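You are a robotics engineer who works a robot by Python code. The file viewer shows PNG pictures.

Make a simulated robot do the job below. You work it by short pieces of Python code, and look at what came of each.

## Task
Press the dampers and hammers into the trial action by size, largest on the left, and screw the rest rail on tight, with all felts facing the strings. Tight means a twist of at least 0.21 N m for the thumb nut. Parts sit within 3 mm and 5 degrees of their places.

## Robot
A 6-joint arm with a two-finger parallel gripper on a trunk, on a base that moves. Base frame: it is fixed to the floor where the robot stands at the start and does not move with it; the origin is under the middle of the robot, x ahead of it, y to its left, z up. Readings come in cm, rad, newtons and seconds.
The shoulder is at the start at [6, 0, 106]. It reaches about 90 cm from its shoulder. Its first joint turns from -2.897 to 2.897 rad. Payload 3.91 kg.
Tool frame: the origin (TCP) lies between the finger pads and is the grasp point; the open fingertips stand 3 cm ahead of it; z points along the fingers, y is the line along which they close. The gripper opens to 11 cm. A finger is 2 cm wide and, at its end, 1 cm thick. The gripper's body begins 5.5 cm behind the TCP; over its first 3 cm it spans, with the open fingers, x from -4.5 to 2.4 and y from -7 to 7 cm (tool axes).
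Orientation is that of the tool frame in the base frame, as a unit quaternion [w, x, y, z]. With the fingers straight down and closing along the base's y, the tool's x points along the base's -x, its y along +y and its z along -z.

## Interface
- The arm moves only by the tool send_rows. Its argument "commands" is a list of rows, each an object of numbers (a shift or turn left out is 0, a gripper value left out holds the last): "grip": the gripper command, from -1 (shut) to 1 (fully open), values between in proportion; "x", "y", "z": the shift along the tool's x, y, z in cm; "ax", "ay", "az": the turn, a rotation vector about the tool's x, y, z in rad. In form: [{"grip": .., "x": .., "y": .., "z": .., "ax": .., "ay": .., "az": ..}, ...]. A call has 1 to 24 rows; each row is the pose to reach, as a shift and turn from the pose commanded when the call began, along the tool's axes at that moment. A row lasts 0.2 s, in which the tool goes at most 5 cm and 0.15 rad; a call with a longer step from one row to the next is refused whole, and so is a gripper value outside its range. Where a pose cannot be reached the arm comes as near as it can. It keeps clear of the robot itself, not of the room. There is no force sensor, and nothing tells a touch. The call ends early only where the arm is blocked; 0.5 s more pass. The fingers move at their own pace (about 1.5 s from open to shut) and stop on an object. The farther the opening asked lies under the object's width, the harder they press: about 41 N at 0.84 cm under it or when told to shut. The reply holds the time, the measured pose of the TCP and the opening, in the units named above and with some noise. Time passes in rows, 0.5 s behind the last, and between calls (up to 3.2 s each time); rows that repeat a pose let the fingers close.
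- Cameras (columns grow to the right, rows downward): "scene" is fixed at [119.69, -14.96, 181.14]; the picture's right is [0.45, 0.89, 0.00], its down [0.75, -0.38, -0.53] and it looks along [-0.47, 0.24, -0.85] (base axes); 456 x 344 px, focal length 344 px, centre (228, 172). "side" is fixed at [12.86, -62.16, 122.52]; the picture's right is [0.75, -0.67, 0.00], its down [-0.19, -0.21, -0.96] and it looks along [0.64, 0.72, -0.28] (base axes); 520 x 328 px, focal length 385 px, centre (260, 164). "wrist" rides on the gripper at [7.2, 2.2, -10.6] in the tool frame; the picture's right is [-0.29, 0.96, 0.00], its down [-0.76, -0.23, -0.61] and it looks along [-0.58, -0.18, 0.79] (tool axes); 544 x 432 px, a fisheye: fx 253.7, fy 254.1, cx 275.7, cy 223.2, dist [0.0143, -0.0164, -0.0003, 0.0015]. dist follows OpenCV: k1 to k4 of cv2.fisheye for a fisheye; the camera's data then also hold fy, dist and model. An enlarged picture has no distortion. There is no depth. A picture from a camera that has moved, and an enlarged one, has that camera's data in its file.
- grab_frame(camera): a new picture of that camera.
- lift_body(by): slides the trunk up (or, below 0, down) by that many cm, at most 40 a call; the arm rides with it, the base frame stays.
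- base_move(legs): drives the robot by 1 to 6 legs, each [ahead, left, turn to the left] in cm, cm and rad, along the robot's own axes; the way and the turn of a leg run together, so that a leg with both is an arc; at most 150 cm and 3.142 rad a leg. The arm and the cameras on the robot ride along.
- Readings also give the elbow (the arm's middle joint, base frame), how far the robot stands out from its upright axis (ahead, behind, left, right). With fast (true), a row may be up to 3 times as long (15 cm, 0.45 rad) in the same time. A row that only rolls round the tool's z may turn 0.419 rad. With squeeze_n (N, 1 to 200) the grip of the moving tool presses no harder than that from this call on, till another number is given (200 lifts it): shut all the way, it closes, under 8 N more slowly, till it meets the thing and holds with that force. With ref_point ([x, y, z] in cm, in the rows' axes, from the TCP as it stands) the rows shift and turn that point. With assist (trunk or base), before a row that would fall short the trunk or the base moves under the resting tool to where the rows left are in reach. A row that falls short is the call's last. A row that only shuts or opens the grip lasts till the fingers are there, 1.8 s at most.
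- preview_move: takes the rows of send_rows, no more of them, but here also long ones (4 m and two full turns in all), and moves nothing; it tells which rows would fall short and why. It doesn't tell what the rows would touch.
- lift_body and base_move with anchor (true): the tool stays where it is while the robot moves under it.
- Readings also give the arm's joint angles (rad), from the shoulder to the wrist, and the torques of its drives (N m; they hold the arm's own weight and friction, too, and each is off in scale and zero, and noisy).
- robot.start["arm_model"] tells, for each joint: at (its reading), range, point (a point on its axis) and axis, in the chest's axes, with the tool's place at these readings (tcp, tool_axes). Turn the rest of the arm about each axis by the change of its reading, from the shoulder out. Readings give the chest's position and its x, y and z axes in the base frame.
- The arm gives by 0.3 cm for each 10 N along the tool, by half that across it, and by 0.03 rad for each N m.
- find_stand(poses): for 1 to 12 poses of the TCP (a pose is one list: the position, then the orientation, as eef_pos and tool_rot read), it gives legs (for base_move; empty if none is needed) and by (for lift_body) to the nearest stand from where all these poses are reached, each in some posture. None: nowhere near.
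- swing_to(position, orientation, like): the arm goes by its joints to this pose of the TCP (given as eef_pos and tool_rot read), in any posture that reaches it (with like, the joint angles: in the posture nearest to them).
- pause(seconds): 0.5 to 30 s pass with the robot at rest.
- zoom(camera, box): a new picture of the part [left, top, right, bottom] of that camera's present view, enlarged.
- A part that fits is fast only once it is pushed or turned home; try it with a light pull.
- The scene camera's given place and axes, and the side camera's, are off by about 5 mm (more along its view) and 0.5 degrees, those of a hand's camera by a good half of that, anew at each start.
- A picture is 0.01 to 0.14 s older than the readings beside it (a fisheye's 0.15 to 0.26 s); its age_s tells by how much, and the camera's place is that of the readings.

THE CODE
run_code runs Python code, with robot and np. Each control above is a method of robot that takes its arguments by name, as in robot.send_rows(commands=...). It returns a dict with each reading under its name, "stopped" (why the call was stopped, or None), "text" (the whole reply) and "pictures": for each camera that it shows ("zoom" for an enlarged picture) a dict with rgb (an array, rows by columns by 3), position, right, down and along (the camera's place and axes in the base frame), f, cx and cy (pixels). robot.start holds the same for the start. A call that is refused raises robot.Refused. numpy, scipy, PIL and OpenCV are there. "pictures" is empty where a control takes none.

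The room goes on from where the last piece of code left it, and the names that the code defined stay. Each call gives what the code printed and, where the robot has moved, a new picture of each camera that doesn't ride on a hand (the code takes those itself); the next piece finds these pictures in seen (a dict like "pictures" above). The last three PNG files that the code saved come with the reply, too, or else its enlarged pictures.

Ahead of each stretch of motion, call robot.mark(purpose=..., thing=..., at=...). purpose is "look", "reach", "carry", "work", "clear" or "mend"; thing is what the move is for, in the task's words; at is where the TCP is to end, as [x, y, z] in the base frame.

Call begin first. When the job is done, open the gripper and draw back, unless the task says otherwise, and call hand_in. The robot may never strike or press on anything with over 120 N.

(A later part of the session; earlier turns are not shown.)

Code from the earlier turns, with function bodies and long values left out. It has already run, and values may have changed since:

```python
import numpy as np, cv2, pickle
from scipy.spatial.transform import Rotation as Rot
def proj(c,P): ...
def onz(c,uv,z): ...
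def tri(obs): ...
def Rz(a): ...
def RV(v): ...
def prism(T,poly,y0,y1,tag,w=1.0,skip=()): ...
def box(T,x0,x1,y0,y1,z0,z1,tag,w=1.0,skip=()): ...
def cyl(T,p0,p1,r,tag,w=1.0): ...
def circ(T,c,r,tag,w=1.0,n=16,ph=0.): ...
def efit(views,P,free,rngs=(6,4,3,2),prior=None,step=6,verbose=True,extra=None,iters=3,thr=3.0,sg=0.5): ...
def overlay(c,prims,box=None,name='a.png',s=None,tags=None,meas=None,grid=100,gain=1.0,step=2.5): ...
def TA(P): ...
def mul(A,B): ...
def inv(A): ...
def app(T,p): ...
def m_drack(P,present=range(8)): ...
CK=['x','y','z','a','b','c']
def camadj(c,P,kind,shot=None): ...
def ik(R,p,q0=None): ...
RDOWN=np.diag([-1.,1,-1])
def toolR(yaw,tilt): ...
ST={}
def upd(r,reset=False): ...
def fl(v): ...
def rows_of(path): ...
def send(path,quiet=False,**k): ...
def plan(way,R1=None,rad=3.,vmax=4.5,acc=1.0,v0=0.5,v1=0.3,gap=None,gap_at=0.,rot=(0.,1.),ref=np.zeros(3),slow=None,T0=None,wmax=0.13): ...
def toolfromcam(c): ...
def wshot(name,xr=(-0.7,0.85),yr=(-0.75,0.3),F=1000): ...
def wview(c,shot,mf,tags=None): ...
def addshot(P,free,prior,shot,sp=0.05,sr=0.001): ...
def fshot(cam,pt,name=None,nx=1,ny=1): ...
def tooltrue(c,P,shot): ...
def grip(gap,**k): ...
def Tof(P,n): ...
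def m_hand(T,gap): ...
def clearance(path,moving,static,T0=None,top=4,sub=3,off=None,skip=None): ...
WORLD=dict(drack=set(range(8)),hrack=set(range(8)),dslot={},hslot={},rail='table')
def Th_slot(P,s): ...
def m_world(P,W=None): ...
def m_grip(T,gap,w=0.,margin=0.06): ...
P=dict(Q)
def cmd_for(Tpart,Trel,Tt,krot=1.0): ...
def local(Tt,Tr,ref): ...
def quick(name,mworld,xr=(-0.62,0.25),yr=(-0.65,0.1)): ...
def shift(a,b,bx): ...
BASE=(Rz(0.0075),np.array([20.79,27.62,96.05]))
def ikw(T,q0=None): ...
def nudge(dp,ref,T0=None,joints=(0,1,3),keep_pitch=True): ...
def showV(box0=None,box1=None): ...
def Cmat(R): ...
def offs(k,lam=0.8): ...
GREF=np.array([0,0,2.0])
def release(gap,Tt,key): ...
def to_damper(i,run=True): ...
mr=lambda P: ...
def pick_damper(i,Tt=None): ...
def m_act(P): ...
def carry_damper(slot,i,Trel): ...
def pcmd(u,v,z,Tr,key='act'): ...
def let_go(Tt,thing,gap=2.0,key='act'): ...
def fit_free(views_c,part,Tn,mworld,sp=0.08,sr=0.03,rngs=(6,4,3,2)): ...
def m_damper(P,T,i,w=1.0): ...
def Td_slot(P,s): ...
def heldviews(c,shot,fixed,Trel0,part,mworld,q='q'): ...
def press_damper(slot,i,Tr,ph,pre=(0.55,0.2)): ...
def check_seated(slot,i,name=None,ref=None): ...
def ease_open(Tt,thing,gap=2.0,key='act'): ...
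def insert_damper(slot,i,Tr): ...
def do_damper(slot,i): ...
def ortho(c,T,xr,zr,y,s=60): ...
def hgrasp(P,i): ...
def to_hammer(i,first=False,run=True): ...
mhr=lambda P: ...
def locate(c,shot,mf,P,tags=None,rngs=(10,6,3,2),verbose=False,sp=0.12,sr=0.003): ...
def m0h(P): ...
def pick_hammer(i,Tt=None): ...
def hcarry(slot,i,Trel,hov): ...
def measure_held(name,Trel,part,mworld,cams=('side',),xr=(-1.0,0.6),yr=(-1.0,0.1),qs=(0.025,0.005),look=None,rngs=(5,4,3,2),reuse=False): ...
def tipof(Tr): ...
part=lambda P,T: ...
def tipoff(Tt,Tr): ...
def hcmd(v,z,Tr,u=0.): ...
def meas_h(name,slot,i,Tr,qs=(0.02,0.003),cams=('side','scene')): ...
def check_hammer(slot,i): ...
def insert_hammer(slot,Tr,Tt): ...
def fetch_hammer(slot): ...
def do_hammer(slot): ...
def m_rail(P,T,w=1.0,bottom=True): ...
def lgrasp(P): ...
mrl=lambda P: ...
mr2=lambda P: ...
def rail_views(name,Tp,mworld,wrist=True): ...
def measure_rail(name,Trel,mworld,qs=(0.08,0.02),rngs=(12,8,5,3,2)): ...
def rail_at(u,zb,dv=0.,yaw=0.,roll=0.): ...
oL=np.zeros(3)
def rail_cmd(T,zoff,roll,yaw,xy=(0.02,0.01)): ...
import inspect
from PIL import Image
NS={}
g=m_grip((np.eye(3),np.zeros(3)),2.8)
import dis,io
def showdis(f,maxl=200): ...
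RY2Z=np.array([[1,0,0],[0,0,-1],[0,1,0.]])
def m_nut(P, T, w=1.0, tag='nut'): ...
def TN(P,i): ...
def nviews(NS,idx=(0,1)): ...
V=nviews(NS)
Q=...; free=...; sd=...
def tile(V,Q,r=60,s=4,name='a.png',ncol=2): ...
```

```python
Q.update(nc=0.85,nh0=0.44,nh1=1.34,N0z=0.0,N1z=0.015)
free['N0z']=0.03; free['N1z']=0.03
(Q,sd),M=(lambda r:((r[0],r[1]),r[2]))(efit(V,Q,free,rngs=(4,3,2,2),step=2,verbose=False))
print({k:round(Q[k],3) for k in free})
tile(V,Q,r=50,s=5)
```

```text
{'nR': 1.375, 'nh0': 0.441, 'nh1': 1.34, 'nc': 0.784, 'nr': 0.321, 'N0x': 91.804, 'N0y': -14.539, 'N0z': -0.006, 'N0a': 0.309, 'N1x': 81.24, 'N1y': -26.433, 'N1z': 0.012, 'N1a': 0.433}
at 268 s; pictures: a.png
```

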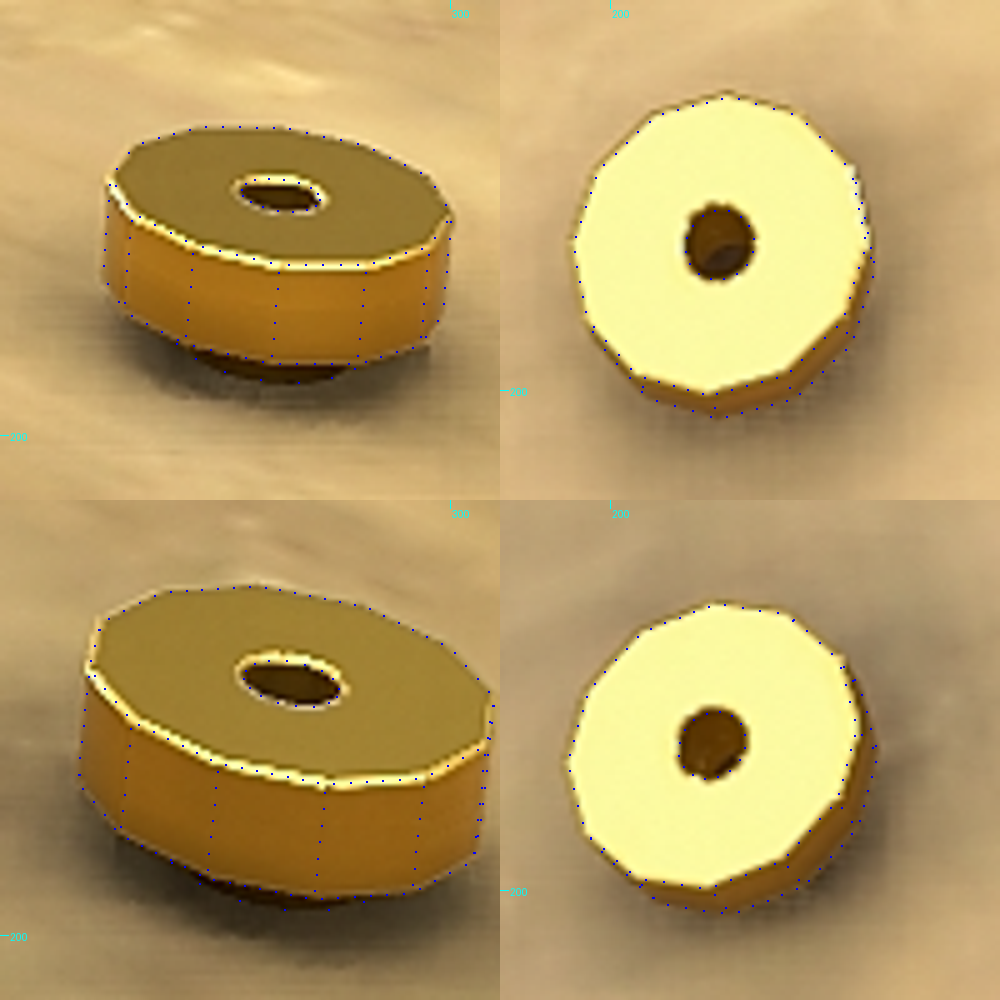

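```python
P.update({k:Q[k] for k in free}); P['nR']=1.385
showdis(ikw); showdis(toolR); showdis(ik); showdis(send); showdis(upd); showdis(grip)
print(RDOWN, GREF, oL)
def stud(s,z=18.42): return app(TA(P),(P['su'],s*P['sv'],z))
print(stud(1),stud(-1))
print(robot.start['arm_model'])
```

```text
ikw : mul inv BASE () T () =L ik L 0 [] L 1 [] q0 () 0 [] RET

toolR : Rz yaw () Ry tilt () @ RDOWN @ RET

ik : q0 np arctan2|self p 1 [] p 0 [] 6 - () =h np array|self h 0.5 0 1.2 0 1.0 h L7 () =q0 np array|self q0 float () =q range 80 () =it fk q () =Rq, pq =_ np r_ p, pq - Rot from_matrix|self R, Rq T @ () as_rotvec|self () 20 * T2 [] =e jac q () np array|self L0 (1, 1, 1, 20, 20, 20) () None None S2 None T2 [] * =J np linalg norm|self e () 0.001 bool(<) J T np linalg solve|self J, J T @ 0.5 np eye|self 6 () * + e () @ =dq, q dq min 1 0.3 np abs|self dq () max|self () / () * += =q q np linalg norm|self e () T2 RET

send : range 0 len path () 24 () =i path, i i 24 + =part robot send_rows () 'commands' rows_of part () M1 k () =r, part -1 [] 0 [] np array|self part -1 [] 1 [] float () T2 ST 'Tc' upd r () r 'stopped' [] print 'STOPPED' r 'text' [] () quiet rep () r RET

upd : r ST 'r' q2R r 'tool_rot' [] () np array|self r 'eef_pos' [] float () T2 ST 'Tm' r 'finger_gap' [] ST 'gap' reset 'Tc' ST ST 'Tm' [] ST 'Tc' LOG append|self r items|self () k v M0 =k, v k ('pictures', 'text') k, v =v =k 'Tc' ST 'Tc' [] M1 | () r RET =v =k

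grip : ST 'Tc' [] =R, p send R, p gap T3 L1 T1 M0 k () RET

[[-1.  0.  0.]
 [ 0.  1.  0.]
 [ 0.  0. -1.]] [0. 0. 2.] [0. 0. 0.]
[73.1852 37.0784 98.2173] [71.2083  6.9417 98.2173]
{'at': [0.62046, 0.10891, 0.0, 1.39818, 0.0, 1.6345, -0.62046], 'range': [[-2.86234, 2.86234], [-1.46608, 2.05949], [0.0, 0.0], [0.03491, 2.6529], [-2.86234, 2.86234], [-2.00713, 2.00713], [-3.00197, 3.00197]], 'point': [[5.98, -0.01, -16.55], [5.98, -0.01, 0.02], [6.95, -0.7, 10.87], [6.77, -0.58, 36.53], [15.65, -6.93, 34.22], [34.2, -20.19, 35.67], [34.21, -20.19, 28.67]], 'axis': [[0.0002, 0.0001, -1.0], [0.5814, 0.8136, 0.0002], [0.0, 0.0, 0.0], [0.5814, 0.8136, 0.0002], [0.8119, -0.5803, 0.0637], [0.5814, 0.8136, 0.0001], [0.0001, 0.0001, -1.0]], 'slides': [False, False, False, False, False, False, False], 'tcp': [34.21, -20.19, 15.17], 'tool_axes': [[-1.0, 0.0001, -0.0001], [0.0001, 1.0, 0.0001], [0.0001, 0.0001, -1.0]]}
at 268 s; pictures: none, as the robot has not moved
```

```python
BASE0=BASE
zt=P['zt']
targets={'n0':np.array([P['N0x'],P['N0y'],zt+3.3]),'n1':np.array([P['N1x'],P['N1y'],zt+3.3]),'sL':stud(1,21.7),'sR':stud(-1,21.7),'sRhi':stud(-1,32),'sLhi':stud(1,32)}
for bx,by in [(20.9,10),(20.9,5),(20.9,0),(20.9,-5),(23,5),(24,2),(23,0)]:
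    B=(BASE0[0],np.array([bx,by,96.1]))
    s=''
    for k,p in targets.items():
        L=mul(inv(B),(toolR(0,0),p))
        q,e=ik(L[0],L[1])
        s+=' %s q2 %.2f q4 %.2f q6 %.2f e%.2f|'%(k,q[1],q[3],q[5],e)
    print(bx,by,s)
```

```text
20.9 10  n0 q2 1.44 q4 0.05 q6 1.65 e0.00| n1 q2 1.20 q4 0.54 q6 1.40 e0.00| sL q2 0.67 q4 0.95 q6 1.52 e0.00| sR q2 0.41 q4 1.33 q6 1.40 e0.00| sRhi q2 0.38 q4 1.06 q6 1.70 e0.00| sLhi q2 0.68 q4 0.63 q6 1.84 e0.00|
20.9 5  n0 q2 1.31 q4 0.31 q6 1.52 e0.00| n1 q2 1.10 q4 0.73 q6 1.31 e0.00| sL q2 0.75 q4 0.81 q6 1.58 e0.00| sR q2 0.41 q4 1.33 q6 1.40 e0.00| sRhi q2 0.38 q4 1.07 q6 1.70 e0.00| sLhi q2 0.79 q4 0.45 q6 1.91 e0.00|
20.9 0  n0 q2 1.25 q4 0.44 q6 1.45 e0.00| n1 q2 1.03 q4 0.87 q6 1.24 e0.00| sL q2 0.86 q4 0.63 q6 1.65 e0.00| sR q2 0.42 q4 1.31 q6 1.40 e0.00| sRhi q2 0.39 q4 1.05 q6 1.70 e0.00| sLhi q2 0.96 q4 0.13 q6 2.05 e0.00|
20.9 -5  n0 q2 1.21 q4 0.52 q6 1.41 e0.00| n1 q2 0.98 q4 0.98 q6 1.18 e0.00| sL q2 1.00 q4 0.37 q6 1.77 e0.00| sR q2 0.45 q4 1.28 q6 1.41 e0.00| sRhi q2 0.42 q4 1.01 q6 1.71 e0.00| sLhi q2 1.03 q4 0.04 q6 2.06 e1.92|
23 5  n0 q2 1.21 q4 0.51 q6 1.42 e0.00| n1 q2 1.05 q4 0.84 q6 1.25 e0.00| sL q2 0.70 q4 0.90 q6 1.54 e0.00| sR q2 0.36 q4 1.41 q6 1.38 e0.00| sRhi q2 0.32 q4 1.14 q6 1.68 e0.00| sLhi q2 0.71 q4 0.57 q6 1.86 e0.00|
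24 2  n0 q2 1.14 q4 0.65 q6 1.35 e0.00| n1 q2 0.98 q4 0.97 q6 1.19 e0.00| sL q2 0.73 q4 0.85 q6 1.56 e0.00| sR q2 0.34 q4 1.43 q6 1.38 e0.00| sRhi q2 0.30 q4 1.17 q6 1.67 e0.00| sLhi q2 0.76 q4 0.50 q6 1.89 e0.00|
23 0  n0 q2 1.16 q4 0.61 q6 1.37 e0.00| n1 q2 0.98 q4 0.97 q6 1.19 e0.00| sL q2 0.80 q4 0.73 q6 1.61 e0.00| sR q2 0.37 q4 1.39 q6 1.39 e0.00| sRhi q2 0.33 q4 1.12 q6 1.68 e0.00| sLhi q2 0.85 q4 0.33 q6 1.96 e0.00|
at 268 s; pictures: none, as the robot has not moved
```

```python
cs=robot.grab_frame(camera='scene'); print([k for k in cs.keys()])
c=camadj(cs['pictures']['scene'],P,'sc')
for uv,z in [((240,120),75),((262,102),75),((220,127),75),((77,205),79.8),((215,157),79.8),((383,97),79.8)]:
    print(uv,onz(c,np.array(uv,float),z))
a=robot.zoom(camera='side',box=[0,140,300,328])['pictures']['zoom']['rgb']
b=robot.zoom(camera='scene',box=[50,60,290,240])['pictures']['zoom']['rgb']
A=Image.fromarray(a).resize((900,564)); B=Image.fromarray(b).resize((752,564))
Image.fromarray(np.hstack([np.array(A),np.array(B)])).save('a.png')
```

```text
['stopped', 'text', 'taken', 'pictures']
(240, 120) [41.3949 29.3678 75.    ]
(262, 102) [37.0661 41.9011 75.    ]
(220, 127) [40.9527 20.7579 75.    ]
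(77, 205) [ 52.3184 -36.3762  79.8   ]
(215, 157) [55.8293 11.5675 79.8   ]
(383, 97) [60.3679 83.052  79.8   ]
at 268 s; pictures: a.png
```

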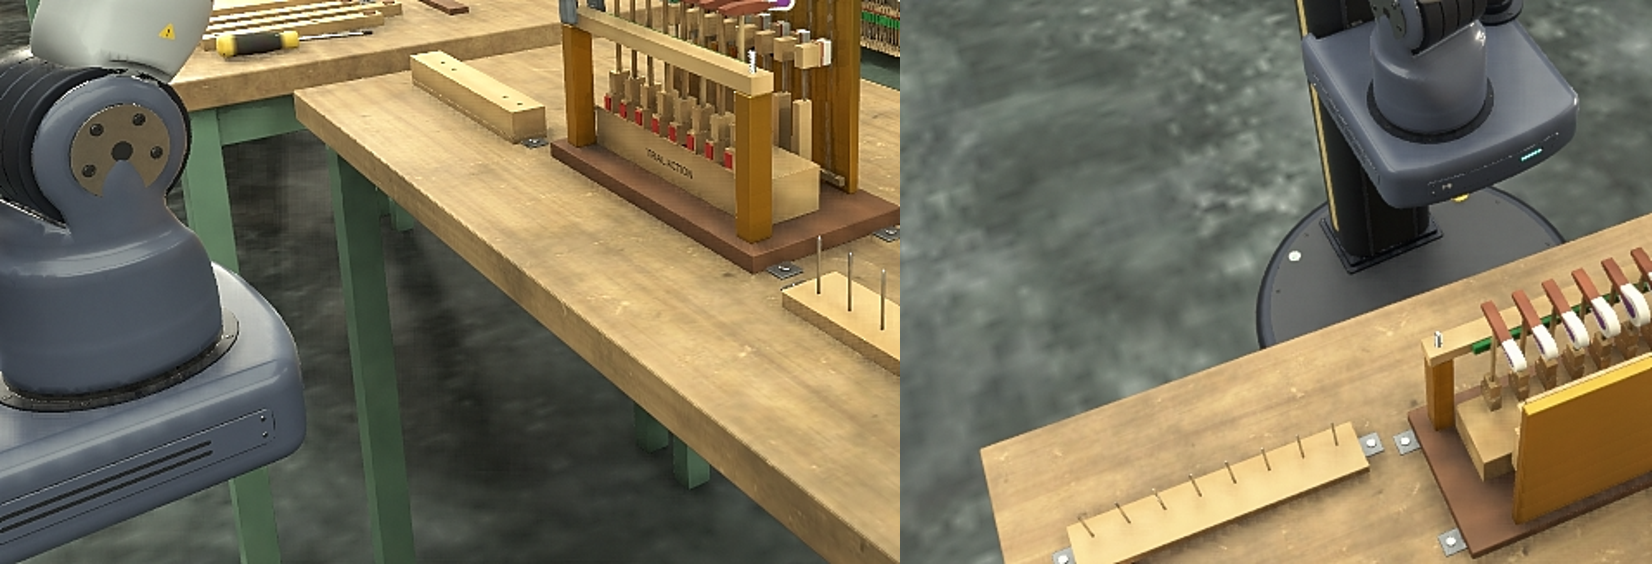

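```python
showdis(clearance); showdis(plan); showdis(m_world)
T0=ST['Tc']
Tdown=(T0[0],T0[1]+np.array([0,0,-0.13]))
zt_=T0[0][:,2]
p1=Tdown[1]-zt_*8.5
p2=p1+np.array([-0.5,-1.5,5.5])
ret=plan([p1,p2],R1=toolR(-1.25,0),rad=2.5,vmax=3.0,acc=0.8,v0=0.6,v1=0.6,rot=(0.55,1.0),T0=Tdown)
for R,p,g in ret: print(p,np.round(Rot.from_matrix(R@RDOWN.T).as_rotvec(),3),g)
```

```text
clearance : moving p L0 =p, p 'k' [] 'pc' p 'tag' [] epts p () planes p () T3 =mv =p static p L0 =p, p 'k' [] 'pc' p 'tag' [] epts p () planes p () T3 =st =p st s L0 =s, s 1 [] min|self 0 () s 1 [] max|self 0 () T2 =sc =s M0 =best, T0 ST 'Tc' [] =prev enumerate path () =k =R1 =p1 =_ np arange|self 1 sub 1 + () sub / =f RV Rot from_matrix|self R1 prev 0 [] T @ () as_rotvec|self () f * () prev 0 [] @ =R prev 1 [] p1 prev 1 [] - f * + =p off off 0 [] R @ =R p, off 1 [] + =p mv =tm =Pm =Nm =dm Pm R T @ p + =W W min|self 0 () W max|self 0 () =hi =lo zip st, sc () =ts =Ps =Ns =ds =l2 =h2 np maximum|self l2 hi - lo h2 - () max|self () 3 bool(>) skip skip tm ts () min W Ns T @ ds - max|self 1 () min|self () Ps p - R @ Nm T @ dm - max|self 1 () min|self () () =d d best get|self tm ts T2 (9,) () 0 [] bool(<) d k T2 best tm ts T2 R1 p1 T2 =prev sorted best items|self () <code object <lambda> at 0x7f1f95bfadb0, file "<string>", line 32> ('key',) () =out print 'clear:' ', ' join|self <code object <genexpr> at 0x7f1f95085680, file "<string>", line 33> out None top () () () out RET =p =p =s

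   inner <lambda> : kv 1 [] 0 []
plan : T0 ST 'Tc' [] =R0, p0 R1 R0 R1 =R1 curve p0, R0 ref @ + L1 list way () + rad () =C np linalg norm|self np diff|self C 0 ('axis',) () 1 ('axis',) () =ds np r_ True ds 1e-09 > T2 [] =k C k [] =C ds k 1 None [] =ds np r_ 0 np cumsum|self ds () T2 [] =s s -1 [] =L Rot from_matrix|self R1, R0 T @ () as_rotvec|self () =w np clip|self s L / rot 0 [] - rot 1 [] rot 0 [] - / 0 1 () =u u u * 3 2 u * - * =u np full|self len s () vmax () =v np abs|self np gradient|self u s () () np linalg norm|self w () * =du np minimum|self v wmax np maximum|self du 1e-09 () / () =v np minimum|self v 4.8 1 du np linalg norm|self ref () * + / () =v len C () 2 bool(>) np diff|self C 0 ('axis',) () ds None None S2 None T2 [] / =tg np linalg norm|self np diff|self tg 0 ('axis',) () 1 ('axis',) () ds 1 None ds None -1 + 2 / / =kap np minimum|self v 1 -1 np sqrt|self 1.3 acc * np maximum|self kap 1e-06 () / () () v 1 -1 slow L0 =a =b =vv a 0 bool(<) a L + a =a b 0 bool(<=) b L + b =b np minimum|self v s a >= s b <= & [] vv () v s a >= s b <= & min v 0 [] v0 () v 0 min v -1 [] v1 () v -1 range 1 len s () () =i min v i [] np sqrt|self v i 1 - [] 2 ** 2 acc * ds i 1 - [] * + () () v i range len s () 2 - -1 -1 () =i min v i [] np sqrt|self v i 1 + [] 2 ** 2 acc * ds i [] * + () () v i np r_ 0 np cumsum|self ds v 1 None v None -1 + 2 / / () T2 [] =t max 1 int np ceil|self t -1 [] () () () =n L0 =path np arange|self 1 n 1 + () n / t -1 [] * =tt np interp|self tt t s () =si RV w np interp|self si s u () * () R0 @ =R np array|self range 3 () j L0 =j np interp|self si s C None None S2 j T2 [] () =j () =p path append|self R p R ref @ - gap si gap_at bool(>=) gap None T3 () path RET =j

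m_world : W WORLD =W m_action P () m_drack P, W 'drack' [] () + m_hrack P, W 'hrack' [] () + =o o append|self box TA P () 9.85 P 'w0' [] -11.5 11.5 2 23.5 'strings' 0 ('w',) () () W 'dslot' [] items|self () =s, i o m_damper P Td_slot P, s () i 0 ('w',) () += =o W 'hslot' [] items|self () =s, i o m_hammer P Th_slot P, s () i 0 ('w',) () += =o W 'rail' [] 'table' bool(==) o m_rail P Tl P () () += =o o RET

[73.151  36.1464 99.1108] [-0.117 -0.108 -1.632] None
[ 73.1665  36.3648 100.6379] [-0.117 -0.108 -1.632] None
[ 73.1887  36.6774 102.8226] [-0.117 -0.108 -1.632] None
[ 73.2003  36.9842 105.3852] [-0.117 -0.108 -1.632] None
[ 73.1317  36.9039 107.3775] [-0.102 -0.094 -1.583] None
[ 73.0364  36.6504 108.7476] [-0.067 -0.062 -1.474] None
[ 72.928   36.3264 109.9515] [-0.034 -0.031 -1.363] None
[ 72.8045  35.9559 111.31  ] [-0.006 -0.005 -1.27 ] None
[ 72.7277  35.7255 112.1547] [-0.    0.   -1.25] None
at 268 s; pictures: none, as the robot has not moved
```

```python
I4=(np.eye(3),np.zeros(3))
off=(np.eye(3),np.array([0.05,-0.03,-0.05]))
clearance([(Tdown[0],Tdown[1],None)]+ret,m_hand(I4,3.1),m_world(P),top=6,off=off);
print([ (x['tag'],x['k']) for x in m_hand(I4,3.1)])
for x in m_hand(I4,3.1): print(x['tag'], (x['V'].min(0),x['V'].max(0)) if 'V' in x else (x['a'],x['b'],x['r']))
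```

```text
clear: fing/post 0.39@0, fing/stud 1.14@2, fing2/stud 1.14@1, body/h5felt 1.43@0, fing/h5shank 1.63@0, fing2/h5felt 1.90@0
[('fing', 'p'), ('fing2', 'p'), ('fing3', 'p'), ('fing', 'p'), ('fing2', 'p'), ('fing3', 'p'), ('body', 'p'), ('body2', 'p'), ('cam', 'p'), ('wrist', 'c')]
fing (array([-1.  ,  1.55,  0.3 ]), array([1.  , 2.55, 3.  ]))
fing2 (array([-1.05,  1.55, -4.2 ]), array([1.05, 3.05, 0.5 ]))
fing3 (array([-1.3 ,  1.55, -5.5 ]), array([ 1.3 ,  3.25, -4.1 ]))
fing (array([-1.  , -2.55,  0.3 ]), array([ 1.  , -1.55,  3.  ]))
fing2 (array([-1.05, -3.05, -4.2 ]), array([ 1.05, -1.55,  0.5 ]))
fing3 (array([-1.3 , -3.25, -5.5 ]), array([ 1.3 , -1.55, -4.1 ]))
body (array([ -2.4,  -7. , -12.5]), array([ 2.4,  7. , -5.5]))
body2 (array([ -4.5,  -2.2, -11. ]), array([-2.4,  2.2, -5.5]))
cam (array([  5. ,   0. , -14.3]), array([10.2,  4.6, -9.2]))
wrist (array([  0.,   0., -12.]), array([  0.,   0., -27.]), 4.6)
at 268 s; pictures: none, as the robot has not moved
```

```python
send([(Tdown[0],Tdown[1],None)],quiet=True)
robot.mark(purpose='clear',thing='rest rail',at=fl(ret[-1][1]))
send([(Tdown[0],Tdown[1],3.1)]+ret)
WORLD['rail']='seated'
def Trail(P): return mul(TA(P),(np.eye(3),np.array([P['su'],0,P['pz']+P['lt']])))
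def m_all(P): return m_world(P)+m_rail(P,Trail(P),w=0)
ims=[]
for cam,k in (('side','sd'),('scene','sc')):
    row=[]
    for s in (1,-1):
        c=camadj(fshot(cam,stud(s,16.5),'q%s%d'%(cam,s)),P,k)
        h,w=c['rgb'].shape[:2]
        row.append(np.array(overlay(c,m_act(P)+m_rail(P,Trail(P)),[w//2-140,h//2-100,w//2+140,h//2+100],None,s=2.2,step=5)))
    ims.append(np.hstack(row))
Image.fromarray(np.vstack(ims)).save('a.png')
```

```text
t 271.3 pos [ 72.82  35.68 111.96] m-c [ 0.0923 -0.0455 -0.1947] rot m-c [-0.0005  0.0028  0.0002] gap 3.08 stopped None
   q [-0.168, 0.449, 0.0, 0.96, -0.002, 1.737, 1.424] tau [-0.22, -15.45, 0.28, -7.32, -0.06, 0.17, 0.06] chest [20.88, 27.59, 96.11]
at 271 s; pictures: scene, side, a.png
```

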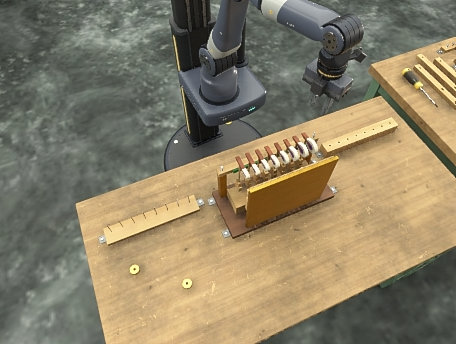

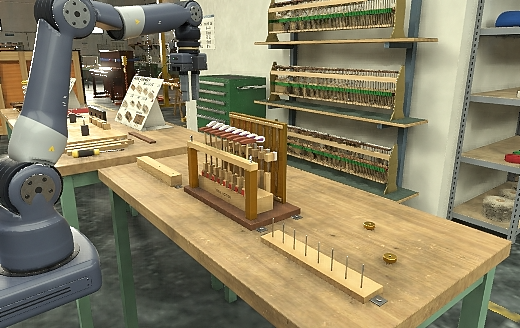

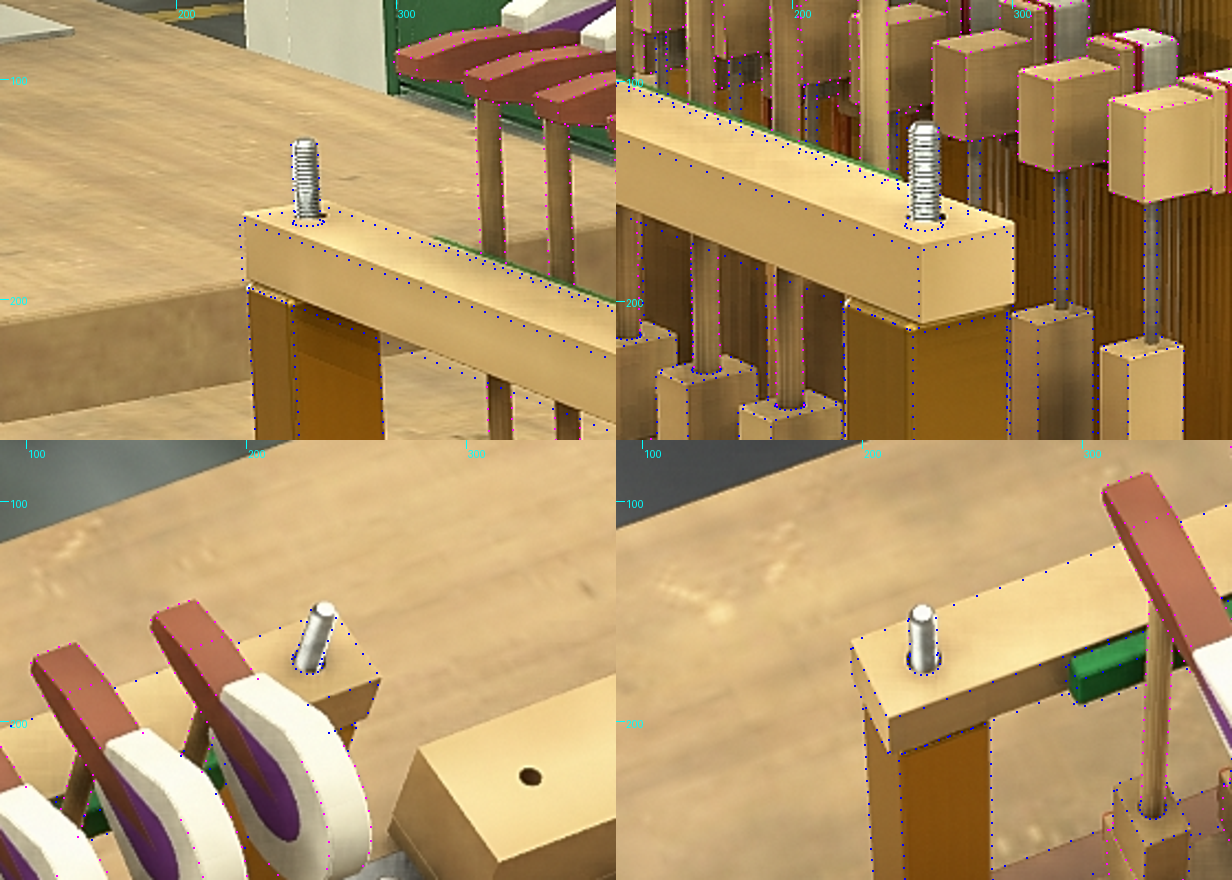

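```python
def railfit(tag='f'):
    V=[]
    for k in CK: P.setdefault('rl'+k,0.0)
    def Tr_(P): 
        T=Trail(P); d=np.array([P['rl'+k] for k in CK]); return mul(T,(RV(d[3:]),d[:3]))
    def mf(P): return [dict(x,w=0) for x in m_act(P)]+m_rail(P,Tr_(P))
    for cam,k in (('side','sd'),('scene','sc')):
        for s in (1,-1):
            c=fshot(cam,stud(s,16.0),'%s%s%d'%(tag,cam,s))
            V.append(((lambda c,k:lambda P:camadj(c,P,k))(c,k),mf,None))
    fr={'rlx':0.1,'rly':0.1,'rlz':0.2,'rla':0.01,'rlb':0.02,'rlc':0.01}
    r=efit(V,P,fr,rngs=(8,5,3,2),step=4,verbose=False,prior={k:0.0 for k in fr})
    P.update({k:r[0][k] for k in fr}); print({k:round(P[k],4) for k in fr})
    return V
Vr=railfit()
ims=[]
for v in Vr[:2]:
    c=v[0](P); h,w=c['rgb'].shape[:2]
    ims.append(np.array(Image.fromarray(c['rgb']).crop((w//2-50,h//2-70,w//2+50,h//2+50)).resize((700,840),Image.LANCZOS)))
Image.fromarray(np.hstack(ims)).save('a.png')
```

```text
{'rlx': 0.0527, 'rly': -0.0211, 'rlz': 0.1483, 'rla': -0.0005, 'rlb': -0.0056, 'rlc': -0.0008}
at 271 s; pictures: a.png
```

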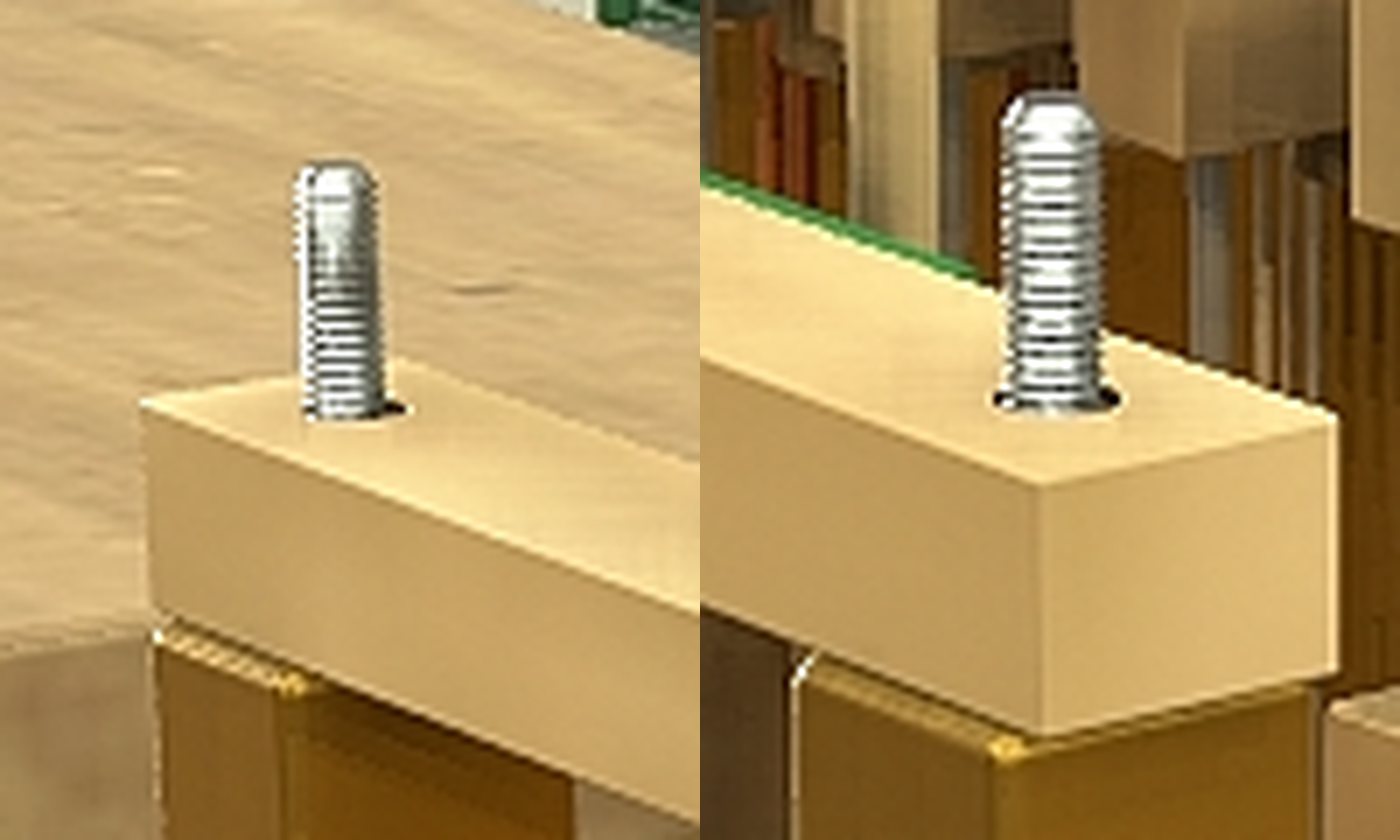

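```python
P['railtop']=P['pz']+P['lt']+P['rlz']
robot.mark(purpose='reach',thing='thumb nut',at=fl([P['N1x'],P['N1y'],zt+3.3]))
r=robot.base_move(legs=[[2.5,-25.7,0.0]])
upd(r,True); print(r['text'])
```

```text
t: 273.3
eef_pos: [75.53, 9.62, 112.03]
tool_rot: [-0.001, 0.587, 0.81, -0.004]
finger_gap: 3.08
joint angles: [-0.168, 0.45, 0.0, 0.96, -0.002, 1.735, 1.426]
joint torques: [-0.86, -15.97, 0.19, -7.17, -0.19, 0.11, 0.04]
elbow: [42.47, 3.79, 130.09]
trunk travel left (down, up): [-40.1, 18.9]
robot x, y, heading: [23.37, 1.5, 0.007]
stands out: [58.2, 29.6, 29.6, 29.6]
chest position: [23.54, 1.44, 96.07]
chest axes: [[1.0, 0.006, -0.0007], [-0.006, 1.0, -0.0008], [0.0007, 0.0008, 1.0]]
at 273 s; pictures: scene, side
```

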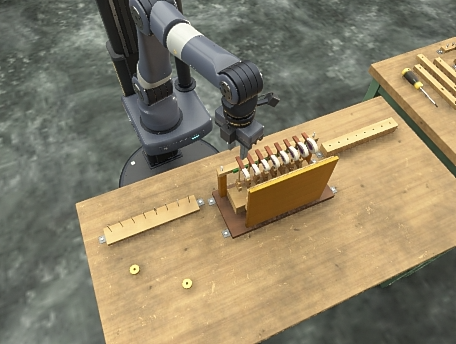

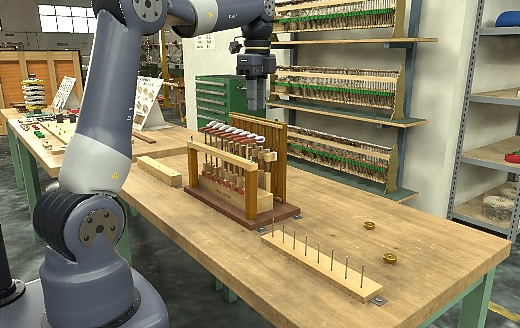

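```python
BASE=(Rz(0.006),np.array([23.54,1.44,96.07]))
ST['Tc']=(toolR(-1.2515,0),np.array([75.43,9.56,112.15]))
def m_nuts(P,idx=(0,1),w=0): 
    o=[]
    for i in idx: o+=m_nut(P,TN(P,i),w=w,tag='nut%d'%i)
    return o
pn=np.array([P['N1x'],P['N1y'],zt+3.0+3.6])
path=plan([ST['Tc'][1]+np.array([1.5,-10,0]),pn+np.array([-0.3,2.0,10]),pn],R1=toolR(P['N1a'],0),rad=9,vmax=4.5,acc=1.0,v0=0.8,v1=0.5,gap=4.3,gap_at=8,rot=(0.0,0.93),wmax=0.14)
print(len(path))
clearance(path,m_hand(I4,4.3),m_all(P)+m_nuts(P),top=5)
for R,p,g in path: print(p,round(float(np.arctan2(-R[1,0],-R[0,0])),3),g, np.round(ikw((R,p)),2))
print(robot.preview_move(commands=rows_of(path))['text'])
```

```text
18
clear: fing/nut1 2.25@17
[ 75.6174   8.311  112.1493] -1.247 None [-0.14  0.44  0.    0.97 -0.    1.73  1.39]
[ 75.9473   6.1264 112.0638] -1.222 None [-0.09  0.45  0.    0.97 -0.    1.73  1.32]
[ 76.4236   3.0197 111.6684] -1.15 None [-0.03  0.45  0.    0.97 -0.    1.72  1.18]
[ 76.9813  -0.5441 110.7829] -1.02 4.3 [ 0.05  0.47  0.    0.97 -0.    1.7   0.98]
[ 77.4372  -3.3954 109.7065] -0.883 4.3 [ 0.11  0.49  0.    0.98 -0.    1.68  0.78]
[ 77.83    -5.8068 108.5149] -0.747 4.3 [ 0.16  0.51  0.    0.98 -0.    1.65  0.6 ]
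[ 78.1857  -7.952  107.2179] -0.61 4.3 [ 0.2   0.53  0.    0.99 -0.    1.62  0.42]
[ 78.5233  -9.9717 105.8919] -0.473 4.3 [ 0.24  0.56  0.    0.99 -0.    1.59  0.24]
[ 78.8571 -11.969  104.5805] -0.336 4.3 [ 0.27  0.58  0.    0.99 -0.    1.57  0.07]
[ 79.1953 -13.992  103.2523] -0.199 4.3 [ 0.31  0.61  0.    0.98 -0.    1.55 -0.1 ]
[ 79.5469 -16.0958 101.8711] -0.062 4.3 [ 0.34  0.65  0.    0.97 -0.    1.52 -0.28]
[ 79.92   -18.3295 100.3365] 0.074 4.3 [ 0.38  0.69  0.    0.95 -0.    1.5  -0.45]
[ 80.3064 -20.6533  98.2975] 0.211 4.3 [ 0.42  0.74  0.    0.93 -0.    1.47 -0.62]
[ 80.7081 -23.0896  95.2973] 0.343 4.3 [ 0.45  0.8   0.    0.92 -0.    1.42 -0.79]
[ 80.9989 -24.8808  91.9307] 0.419 4.3 [ 0.48  0.86  0.    0.92 -0.    1.37 -0.89]
[ 81.1459 -25.8102  89.2161] 0.433 4.3 [ 0.49  0.9   0.    0.93 -0.    1.32 -0.92]
[ 81.2121 -26.2434  87.3444] 0.433 4.3 [ 0.5   0.93  0.    0.93 -0.    1.28 -0.93]
[ 81.2405 -26.4328  86.3973] 0.433 4.3 [ 0.5   0.94  0.    0.94 -0.    1.26 -0.93]
every row is in reach
at 273 s; pictures: scene, side
```

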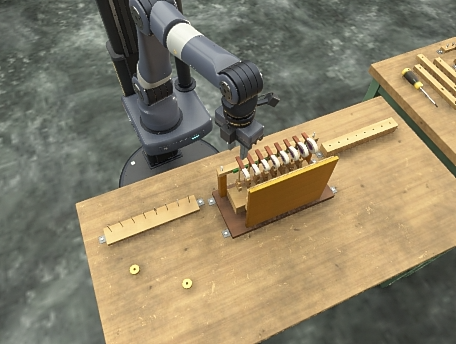

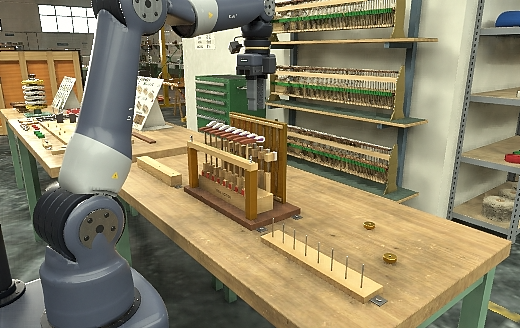

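```python
send(path)
showdis(wshot); showdis(wview); showdis(tooltrue); showdis(measure_held); showdis(fshot); showdis(Tof)
c=wshot('nA0',(-0.9,0.9),(-0.8,0.4),800)
ca=camadj(c,P,'wr')
A=overlay(ca,m_nuts(P,w=1)+m_drack(P,())+m_grip(ST['Tm'],ST['gap'],w=1),None,None,s=0.8,step=4)
cs=fshot('side',np.array([P['N1x'],P['N1y'],zt+2.5]),'nA0s')
B=overlay(camadj(cs,P,'sd'),m_nuts(P,w=1)+m_grip(ST['Tc'],ST['gap'],w=1),None,None,s=2,step=4)
A.save('a.png'); B.save('b.png')
```

```text
t 277.4 pos [ 81.18 -26.58  86.32] m-c [-0.0605 -0.1472 -0.0773] rot m-c [-0.0067  0.0026 -0.0021] gap 4.32 stopped None
   q [0.501, 0.942, 0.0, 0.937, -0.007, 1.264, -0.925] tau [-0.66, -23.23, 0.0, -6.6, -0.18, 0.1, 0.08] chest [23.53, 1.52, 96.08]
wshot : prep wmosaic robot xr, yr F () () =c ST 'Tm' [] c 'Tm' ST 'gap' [] c 'gap' name, c 'name' c SH name c RET

wview : toolfromcam c () =Tt m_grip Tt c 'gap' [] () =g c shot T2 <code object <lambda> at 0x7f1f947888a0, file "code18", line 6> g mf T2 <code object <lambda> at 0x7f1f94788a80, file "code18", line 6> tags T3 RET

   inner <lambda> : camadj c P 'wr' shot ()
   inner <lambda> : mf P () g +
tooltrue : camadj c, P 'wr' shot () =a np array|self CK k L0 =k, P 'wr' k + [] =k () =d Rc a () RV d 3 None () T @ =R0, a 'position' [] R0, d None 3 @ - =pos R0 RCAM T @ =R, R pos, R PCAM @ - T2 RET =k

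measure_held : look look ST 'Tm' [] 1 [] L0 (0, 0, -2) + =pt reuse SH name [] wshot name, xr yr 1100 ('F',) () =c cams k L0 =k, reuse SH name, k + [] fshot k isinstance pt dict () pt, k [] pt name, k + () =fx =k M0 =f0 M0 =pr 0.0 P 'lag' CK =k 0.0 P 'q' k + 0.0 P name, k + addshot P f0, pr name 0.12 0.003 () heldviews c name, fx Trel part mworld () =V wview c name Trel c mworld part T4 <code object <lambda> at 0x7f1f95042130, file "code67", line 9> () =v efit v L1 P list f0 () None 3 k M0 =k, k f0, k [] =k (24, 16, 10) False pr ('rngs', 'verbose', 'prior') () =Q =sd =M efit v L1 Q f0 (10, 6, 3) False pr ('rngs', 'verbose', 'prior') () =Q =sd =M fx efit V 1 None Q 'lag' 0.3 M1 (9, 7, 5) False 3 ('rngs', 'verbose', 'step') () =Q =sd =M addshot Q f0, pr 'q' L4 qs () () 0.15 f0 'lag' 0.0 pr 'lag' efit V Q f0, rngs False pr 4 ('rngs', 'verbose', 'prior', 'step') () =Q =sd =M P update|self f0 k M0 =k, k Q k [] =k () tooltrue c P name () =Tt Tt 0 [] Tt 1 [] 0 0 P 'lag' [] L3 + T2 =Tt mul Trel Tof P 'q' () () =Tr print name 'n' zip M V () m v L0 =m =v '%d/%d' len m 0 [] () len samples v 1 [] P () v 0 [] P () 4 () 0 [] () T2 % =v =m 'lag %.3f' P 'lag' [] % 'q' np array|self CK k L0 =k P 'q' k + [] =k () 'true-cmd' L7 dT Tt ST 'Tc' [] () () () V ST 'V' Tt Tr T2 RET =k =k =k =v =m =k

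   inner <lambda> : mworld P () part P mul toolfromcam c () Trel () () x L0 =x dict x 0 ('w',) () =x + =x
fshot : robot start 'pictures' [] cam [] =base camadj camd base () P cam 'scene' bool(==) 'sc' 'sd' () =cc proj cc, pt () =u, v SZ cam [] =W, H W 6 / nx * 2 nx 1 - * - H 6 / ny * 2 ny 1 - * - =h, w np clip|self u, w 2 / - 0 W, w - () np clip|self v, h 2 / - 0 H, h - () =t, l prep mosaic robot cam, l t, l w + t, h + L4 () () =c, cam 'scene' bool(==) 'sc' 'sd' c 'kind' name c SH name c RET

Tof : RV P, n 'a' + [] P, n 'b' + [] P, n 'c' + [] L3 () np array|self P, n 'x' + [] P, n 'y' + [] P, n 'z' + [] L3 () T2 RET
at 277 s; pictures: scene, side, a.png, b.png
```

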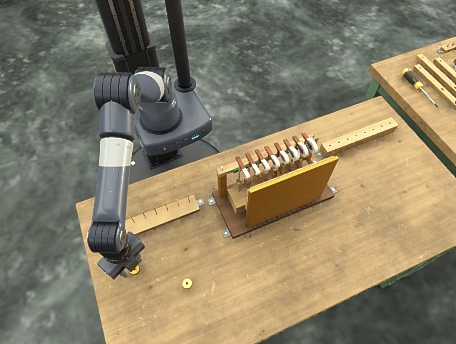

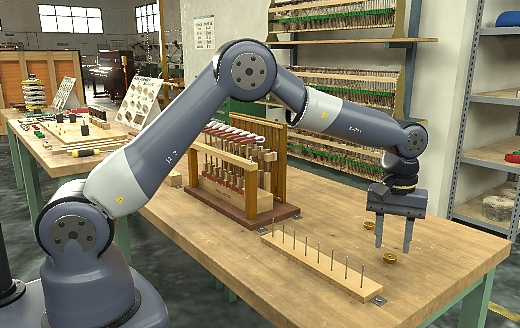

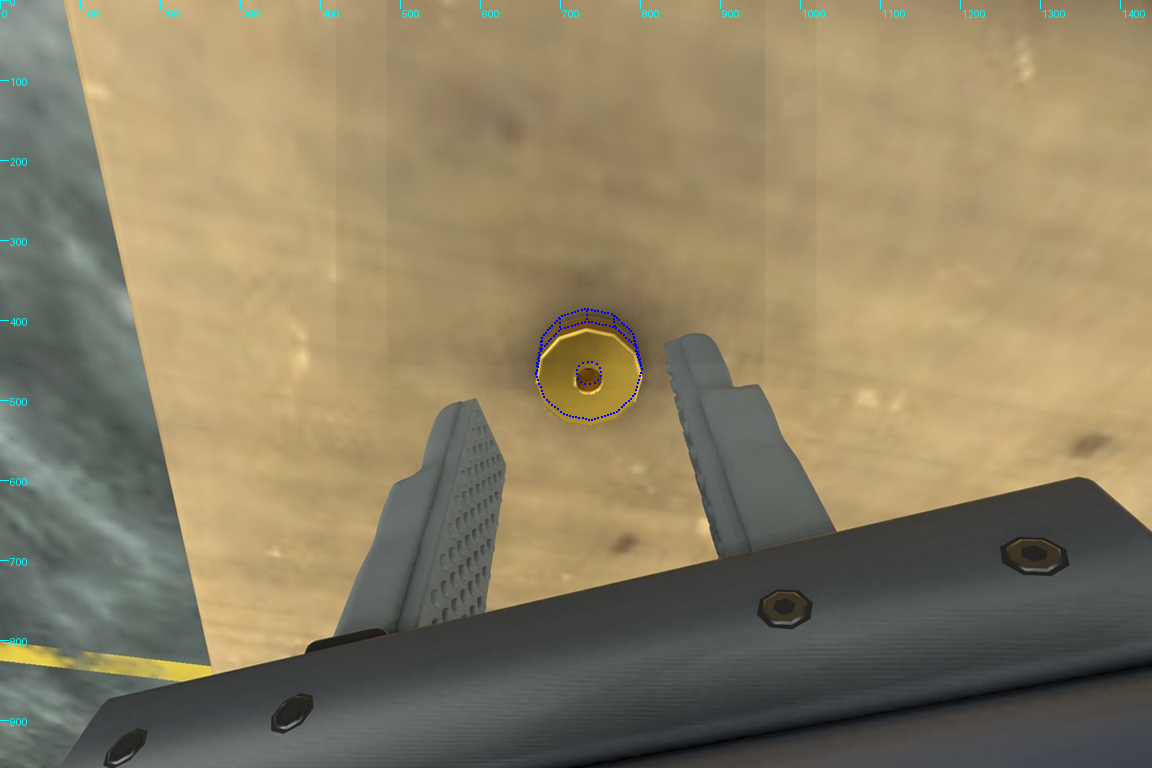

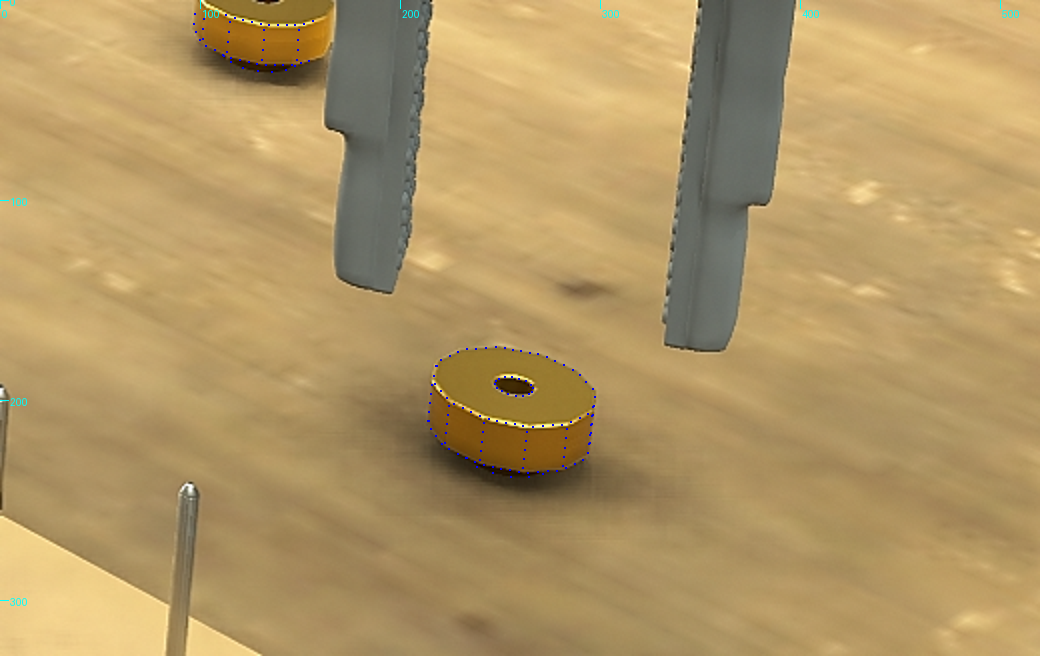

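```python
def m_tips(P,T,gap,w=1.0):
    o=[]
    for s in (1,-1):
        y0=s*(gap/2+P['fo'])
        o.append(box(T,-0.97,0.97,*sorted((y0,y0+s*P['fw'])),0.3,P['fz'],'tip',w=w))
        o.append(dict(box(T,-1.05,1.05,*sorted((y0,y0+s*1.5)),-5,1.6,'fing',w=0),margin=0.08))
    return o
def Ttool(P,name,Tc):
    d=np.array([P[name+k] for k in CK]); return (RV(d[3:])@Tc[0],Tc[1]+d[:3])
def wcam_at(c,T):
    # wrist mosaic c, re-posed as if the tool stood at T
    T0=toolfromcam(c); D=mul(T,inv(T0)); o=dict(c)
    o['position']=app(D,c['position'])
    for k in ('right','down','along'): o[k]=D[0]@np.array(c[k])
    return o
def handfit(name,c,fx,mf,lagdir=(0,0,1.0),lag0=0.0,lags=0.1,tips=True,extra_free={},sp=0.15,sr=0.004,rngs=(14,9,6,4,3,2),Tc=None,gap=None):
    Tc=Tc or ST['Tc']; gap=gap or ST['gap']; lagdir=np.array(lagdir,float)
    fr={}; pr={}
    for k in CK: P[name+k]=0.0
    addshot(P,fr,pr,name,sp,sr); P['lag']=lag0; fr['lag']=lags; pr['lag']=lag0
    for k,s in extra_free.items(): fr[k]=s; pr[k]=P[k]
    def Tw(P): T=Ttool(P,name,Tc); return (T[0],T[1]+lagdir*P['lag'])
    V=[(lambda P:camadj(wcam_at(c,Tw(P)),P,'wr'),lambda P:mf(P,Tw(P))+m_grip(Tw(P),gap),None)] if c is not None else []
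    for f in fx:
        V.append(((lambda f:lambda P:camadj(f,P,f['kind']))(f),lambda P:mf(P,Ttool(P,name,Tc))+m_tips(P,Ttool(P,name,Tc),gap,w=1.0 if tips else 0)+m_grip(Ttool(P,name,Tc),gap)[6:],None))
    Q,sd,M=efit(V,P,fr,rngs=rngs,step=3,verbose=False,prior=pr)
    P.update({k:Q[k] for k in fr})
    print(name,[len(m[0]) for m in M],'true-cmd',np.array([P[name+k] for k in CK]),'sd',np.array([sd[name+k] for k in CK]),'lag %.3f'%P['lag'],{k:(round(P[k],4),round(float(sd[k]),4)) for k in extra_free})
    return Ttool(P,name,Tc),V
def showV(V,pts,r=(200,110),name='a.png',size=600):
    ims=[]
    for v,rr in zip(V,list(r)+[r[-1]]*5):
        cc=v[0](P); uv=np.array(proj(cc,pts)).ravel()[:2]
        im=overlay(cc,v[1](P),[int(uv[0]-rr),int(uv[1]-rr),int(uv[0]+rr),int(uv[1]+rr)],None,s=size/(2*rr),step=4)
        ims.append(np.array(im.resize((size,size))))
    Image.fromarray(np.hstack(ims)).save(name)
Tt,V=handfit('nA0',c,[cs],lambda P,T:m_nuts(P,w=1),lagdir=(0.03,0.2,0.98),lag0=0.2,lags=0.3)
showV(V,np.array([P['N1x'],P['N1y'],zt+2.5]),r=(220,130))
```

```text
nA0 [71, 179] true-cmd [-0.0976 -0.2263 -0.3156  0.001   0.0018 -0.0016] sd [0.0212 0.0128 0.0125 0.0023 0.0032 0.0027] lag 0.448 {}
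at 277 s; pictures: a.png
```

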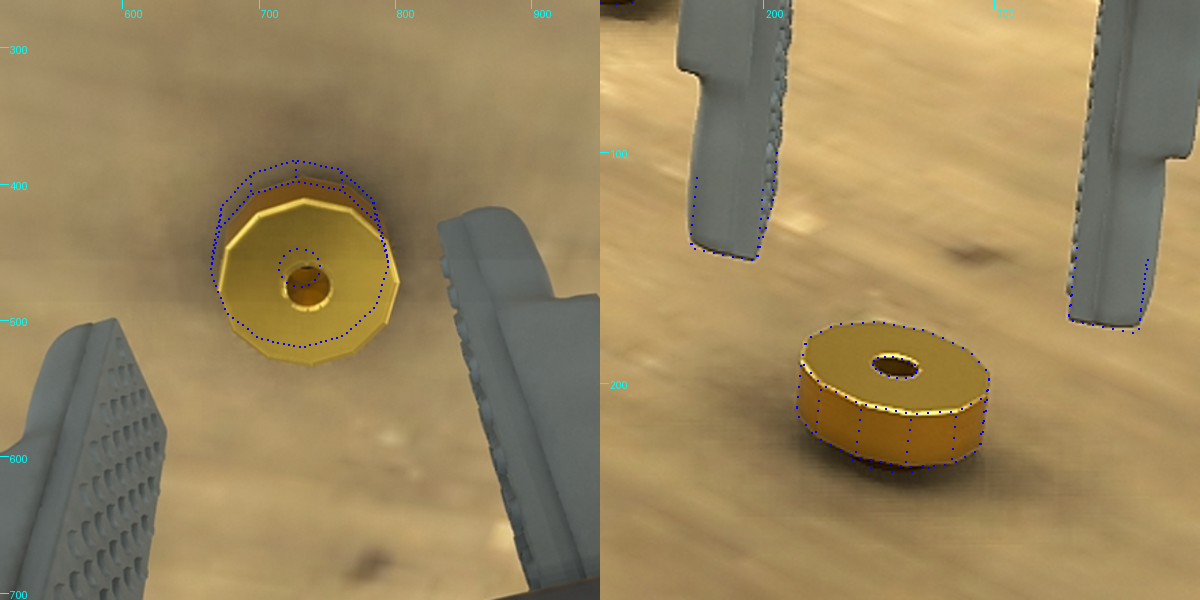

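```python
def handfit(name,c,fx,mf,lagdir=(0,0,1.0),lag0=0.0,lags=0.1,tips=True,extra_free={},sp=0.15,sr=0.004,rngs=(6,4,3,2),Tc=None,gap=None,init=None,pr0=None,laginit=None):
    Tc=Tc or ST['Tc']; gap=gap or ST['gap']; lagdir=np.array(lagdir,float)
    fr={}; pr={}
    for j,k in enumerate(CK): P[name+k]=0.0 if init is None or j>=len(init) else float(init[j])
    addshot(P,fr,pr,name,sp,sr); P['lag']=lag0 if laginit is None else laginit; fr['lag']=lags; pr['lag']=lag0
    if pr0 is not None:
        for k,v in zip(CK,pr0): pr[name+k]=float(v)
    for k,s in extra_free.items(): fr[k]=s; pr[k]=P[k]
    def Tw(P): T=Ttool(P,name,Tc); return (T[0],T[1]+lagdir*P['lag'])
    V=[(lambda P:camadj(wcam_at(c,Tw(P)),P,'wr'),lambda P:mf(P,Tw(P))+m_grip(Tw(P),gap),None)] if c is not None else []
    for f in fx:
        V.append(((lambda f:lambda P:camadj(f,P,f['kind']))(f),lambda P:mf(P,Ttool(P,name,Tc))+m_tips(P,Ttool(P,name,Tc),gap,w=1.0 if tips else 0)+m_grip(Ttool(P,name,Tc),gap)[6:],None))
    Q,sd,M=efit(V,P,fr,rngs=rngs,step=3,verbose=False,prior=pr)
    P.update({k:Q[k] for k in fr})
    print(name,[len(m[0]) for m in M],'true-cmd',np.array([P[name+k] for k in CK]),'sd',np.array([sd[name+k] for k in CK]),'lag %.3f'%P['lag'],{k:(round(P[k],4),round(float(sd[k]),4)) for k in extra_free})
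    return Ttool(P,name,Tc),V
for zz in (-0.3,-0.1,0.1):
    T=(ST['Tc'][0],ST['Tc'][1]+np.array([0,0,zz]))
    ph=onz(camadj(wcam_at(c,T),P,'wr'),np.array([735.5,476.0]),zt+1.35)
    print(zz, TN(P,1)[1][:2]-ph[:2])
d=TN(P,1)[1][:2]-onz(camadj(wcam_at(c,(ST['Tc'][0],ST['Tc'][1]+np.array([0,0,-0.1]))),P,'wr'),np.array([735.5,476.0]),zt+1.35)[:2]
Tt,V=handfit('nA0',c,[cs],lambda P,T:m_nuts(P,w=1),lagdir=(0.03,0.2,0.98),lag0=0.2,lags=0.3,init=[d[0],d[1]-0.04,-0.3],rngs=(4,3,3,2))
showV(V,np.array([P['N1x'],P['N1y'],zt+2.5]),r=(220,130))
```

```text
-0.3 [-0.2067 -0.2638]
-0.1 [-0.3003 -0.2815]
0.1 [-0.3938 -0.2992]
nA0 [184, 181] true-cmd [-0.1003 -0.2223 -0.3147 -0.0015  0.0029 -0.0035] sd [0.0117 0.0087 0.0082 0.002  0.0024 0.0025] lag -0.141 {}
at 277 s; pictures: a.png
```

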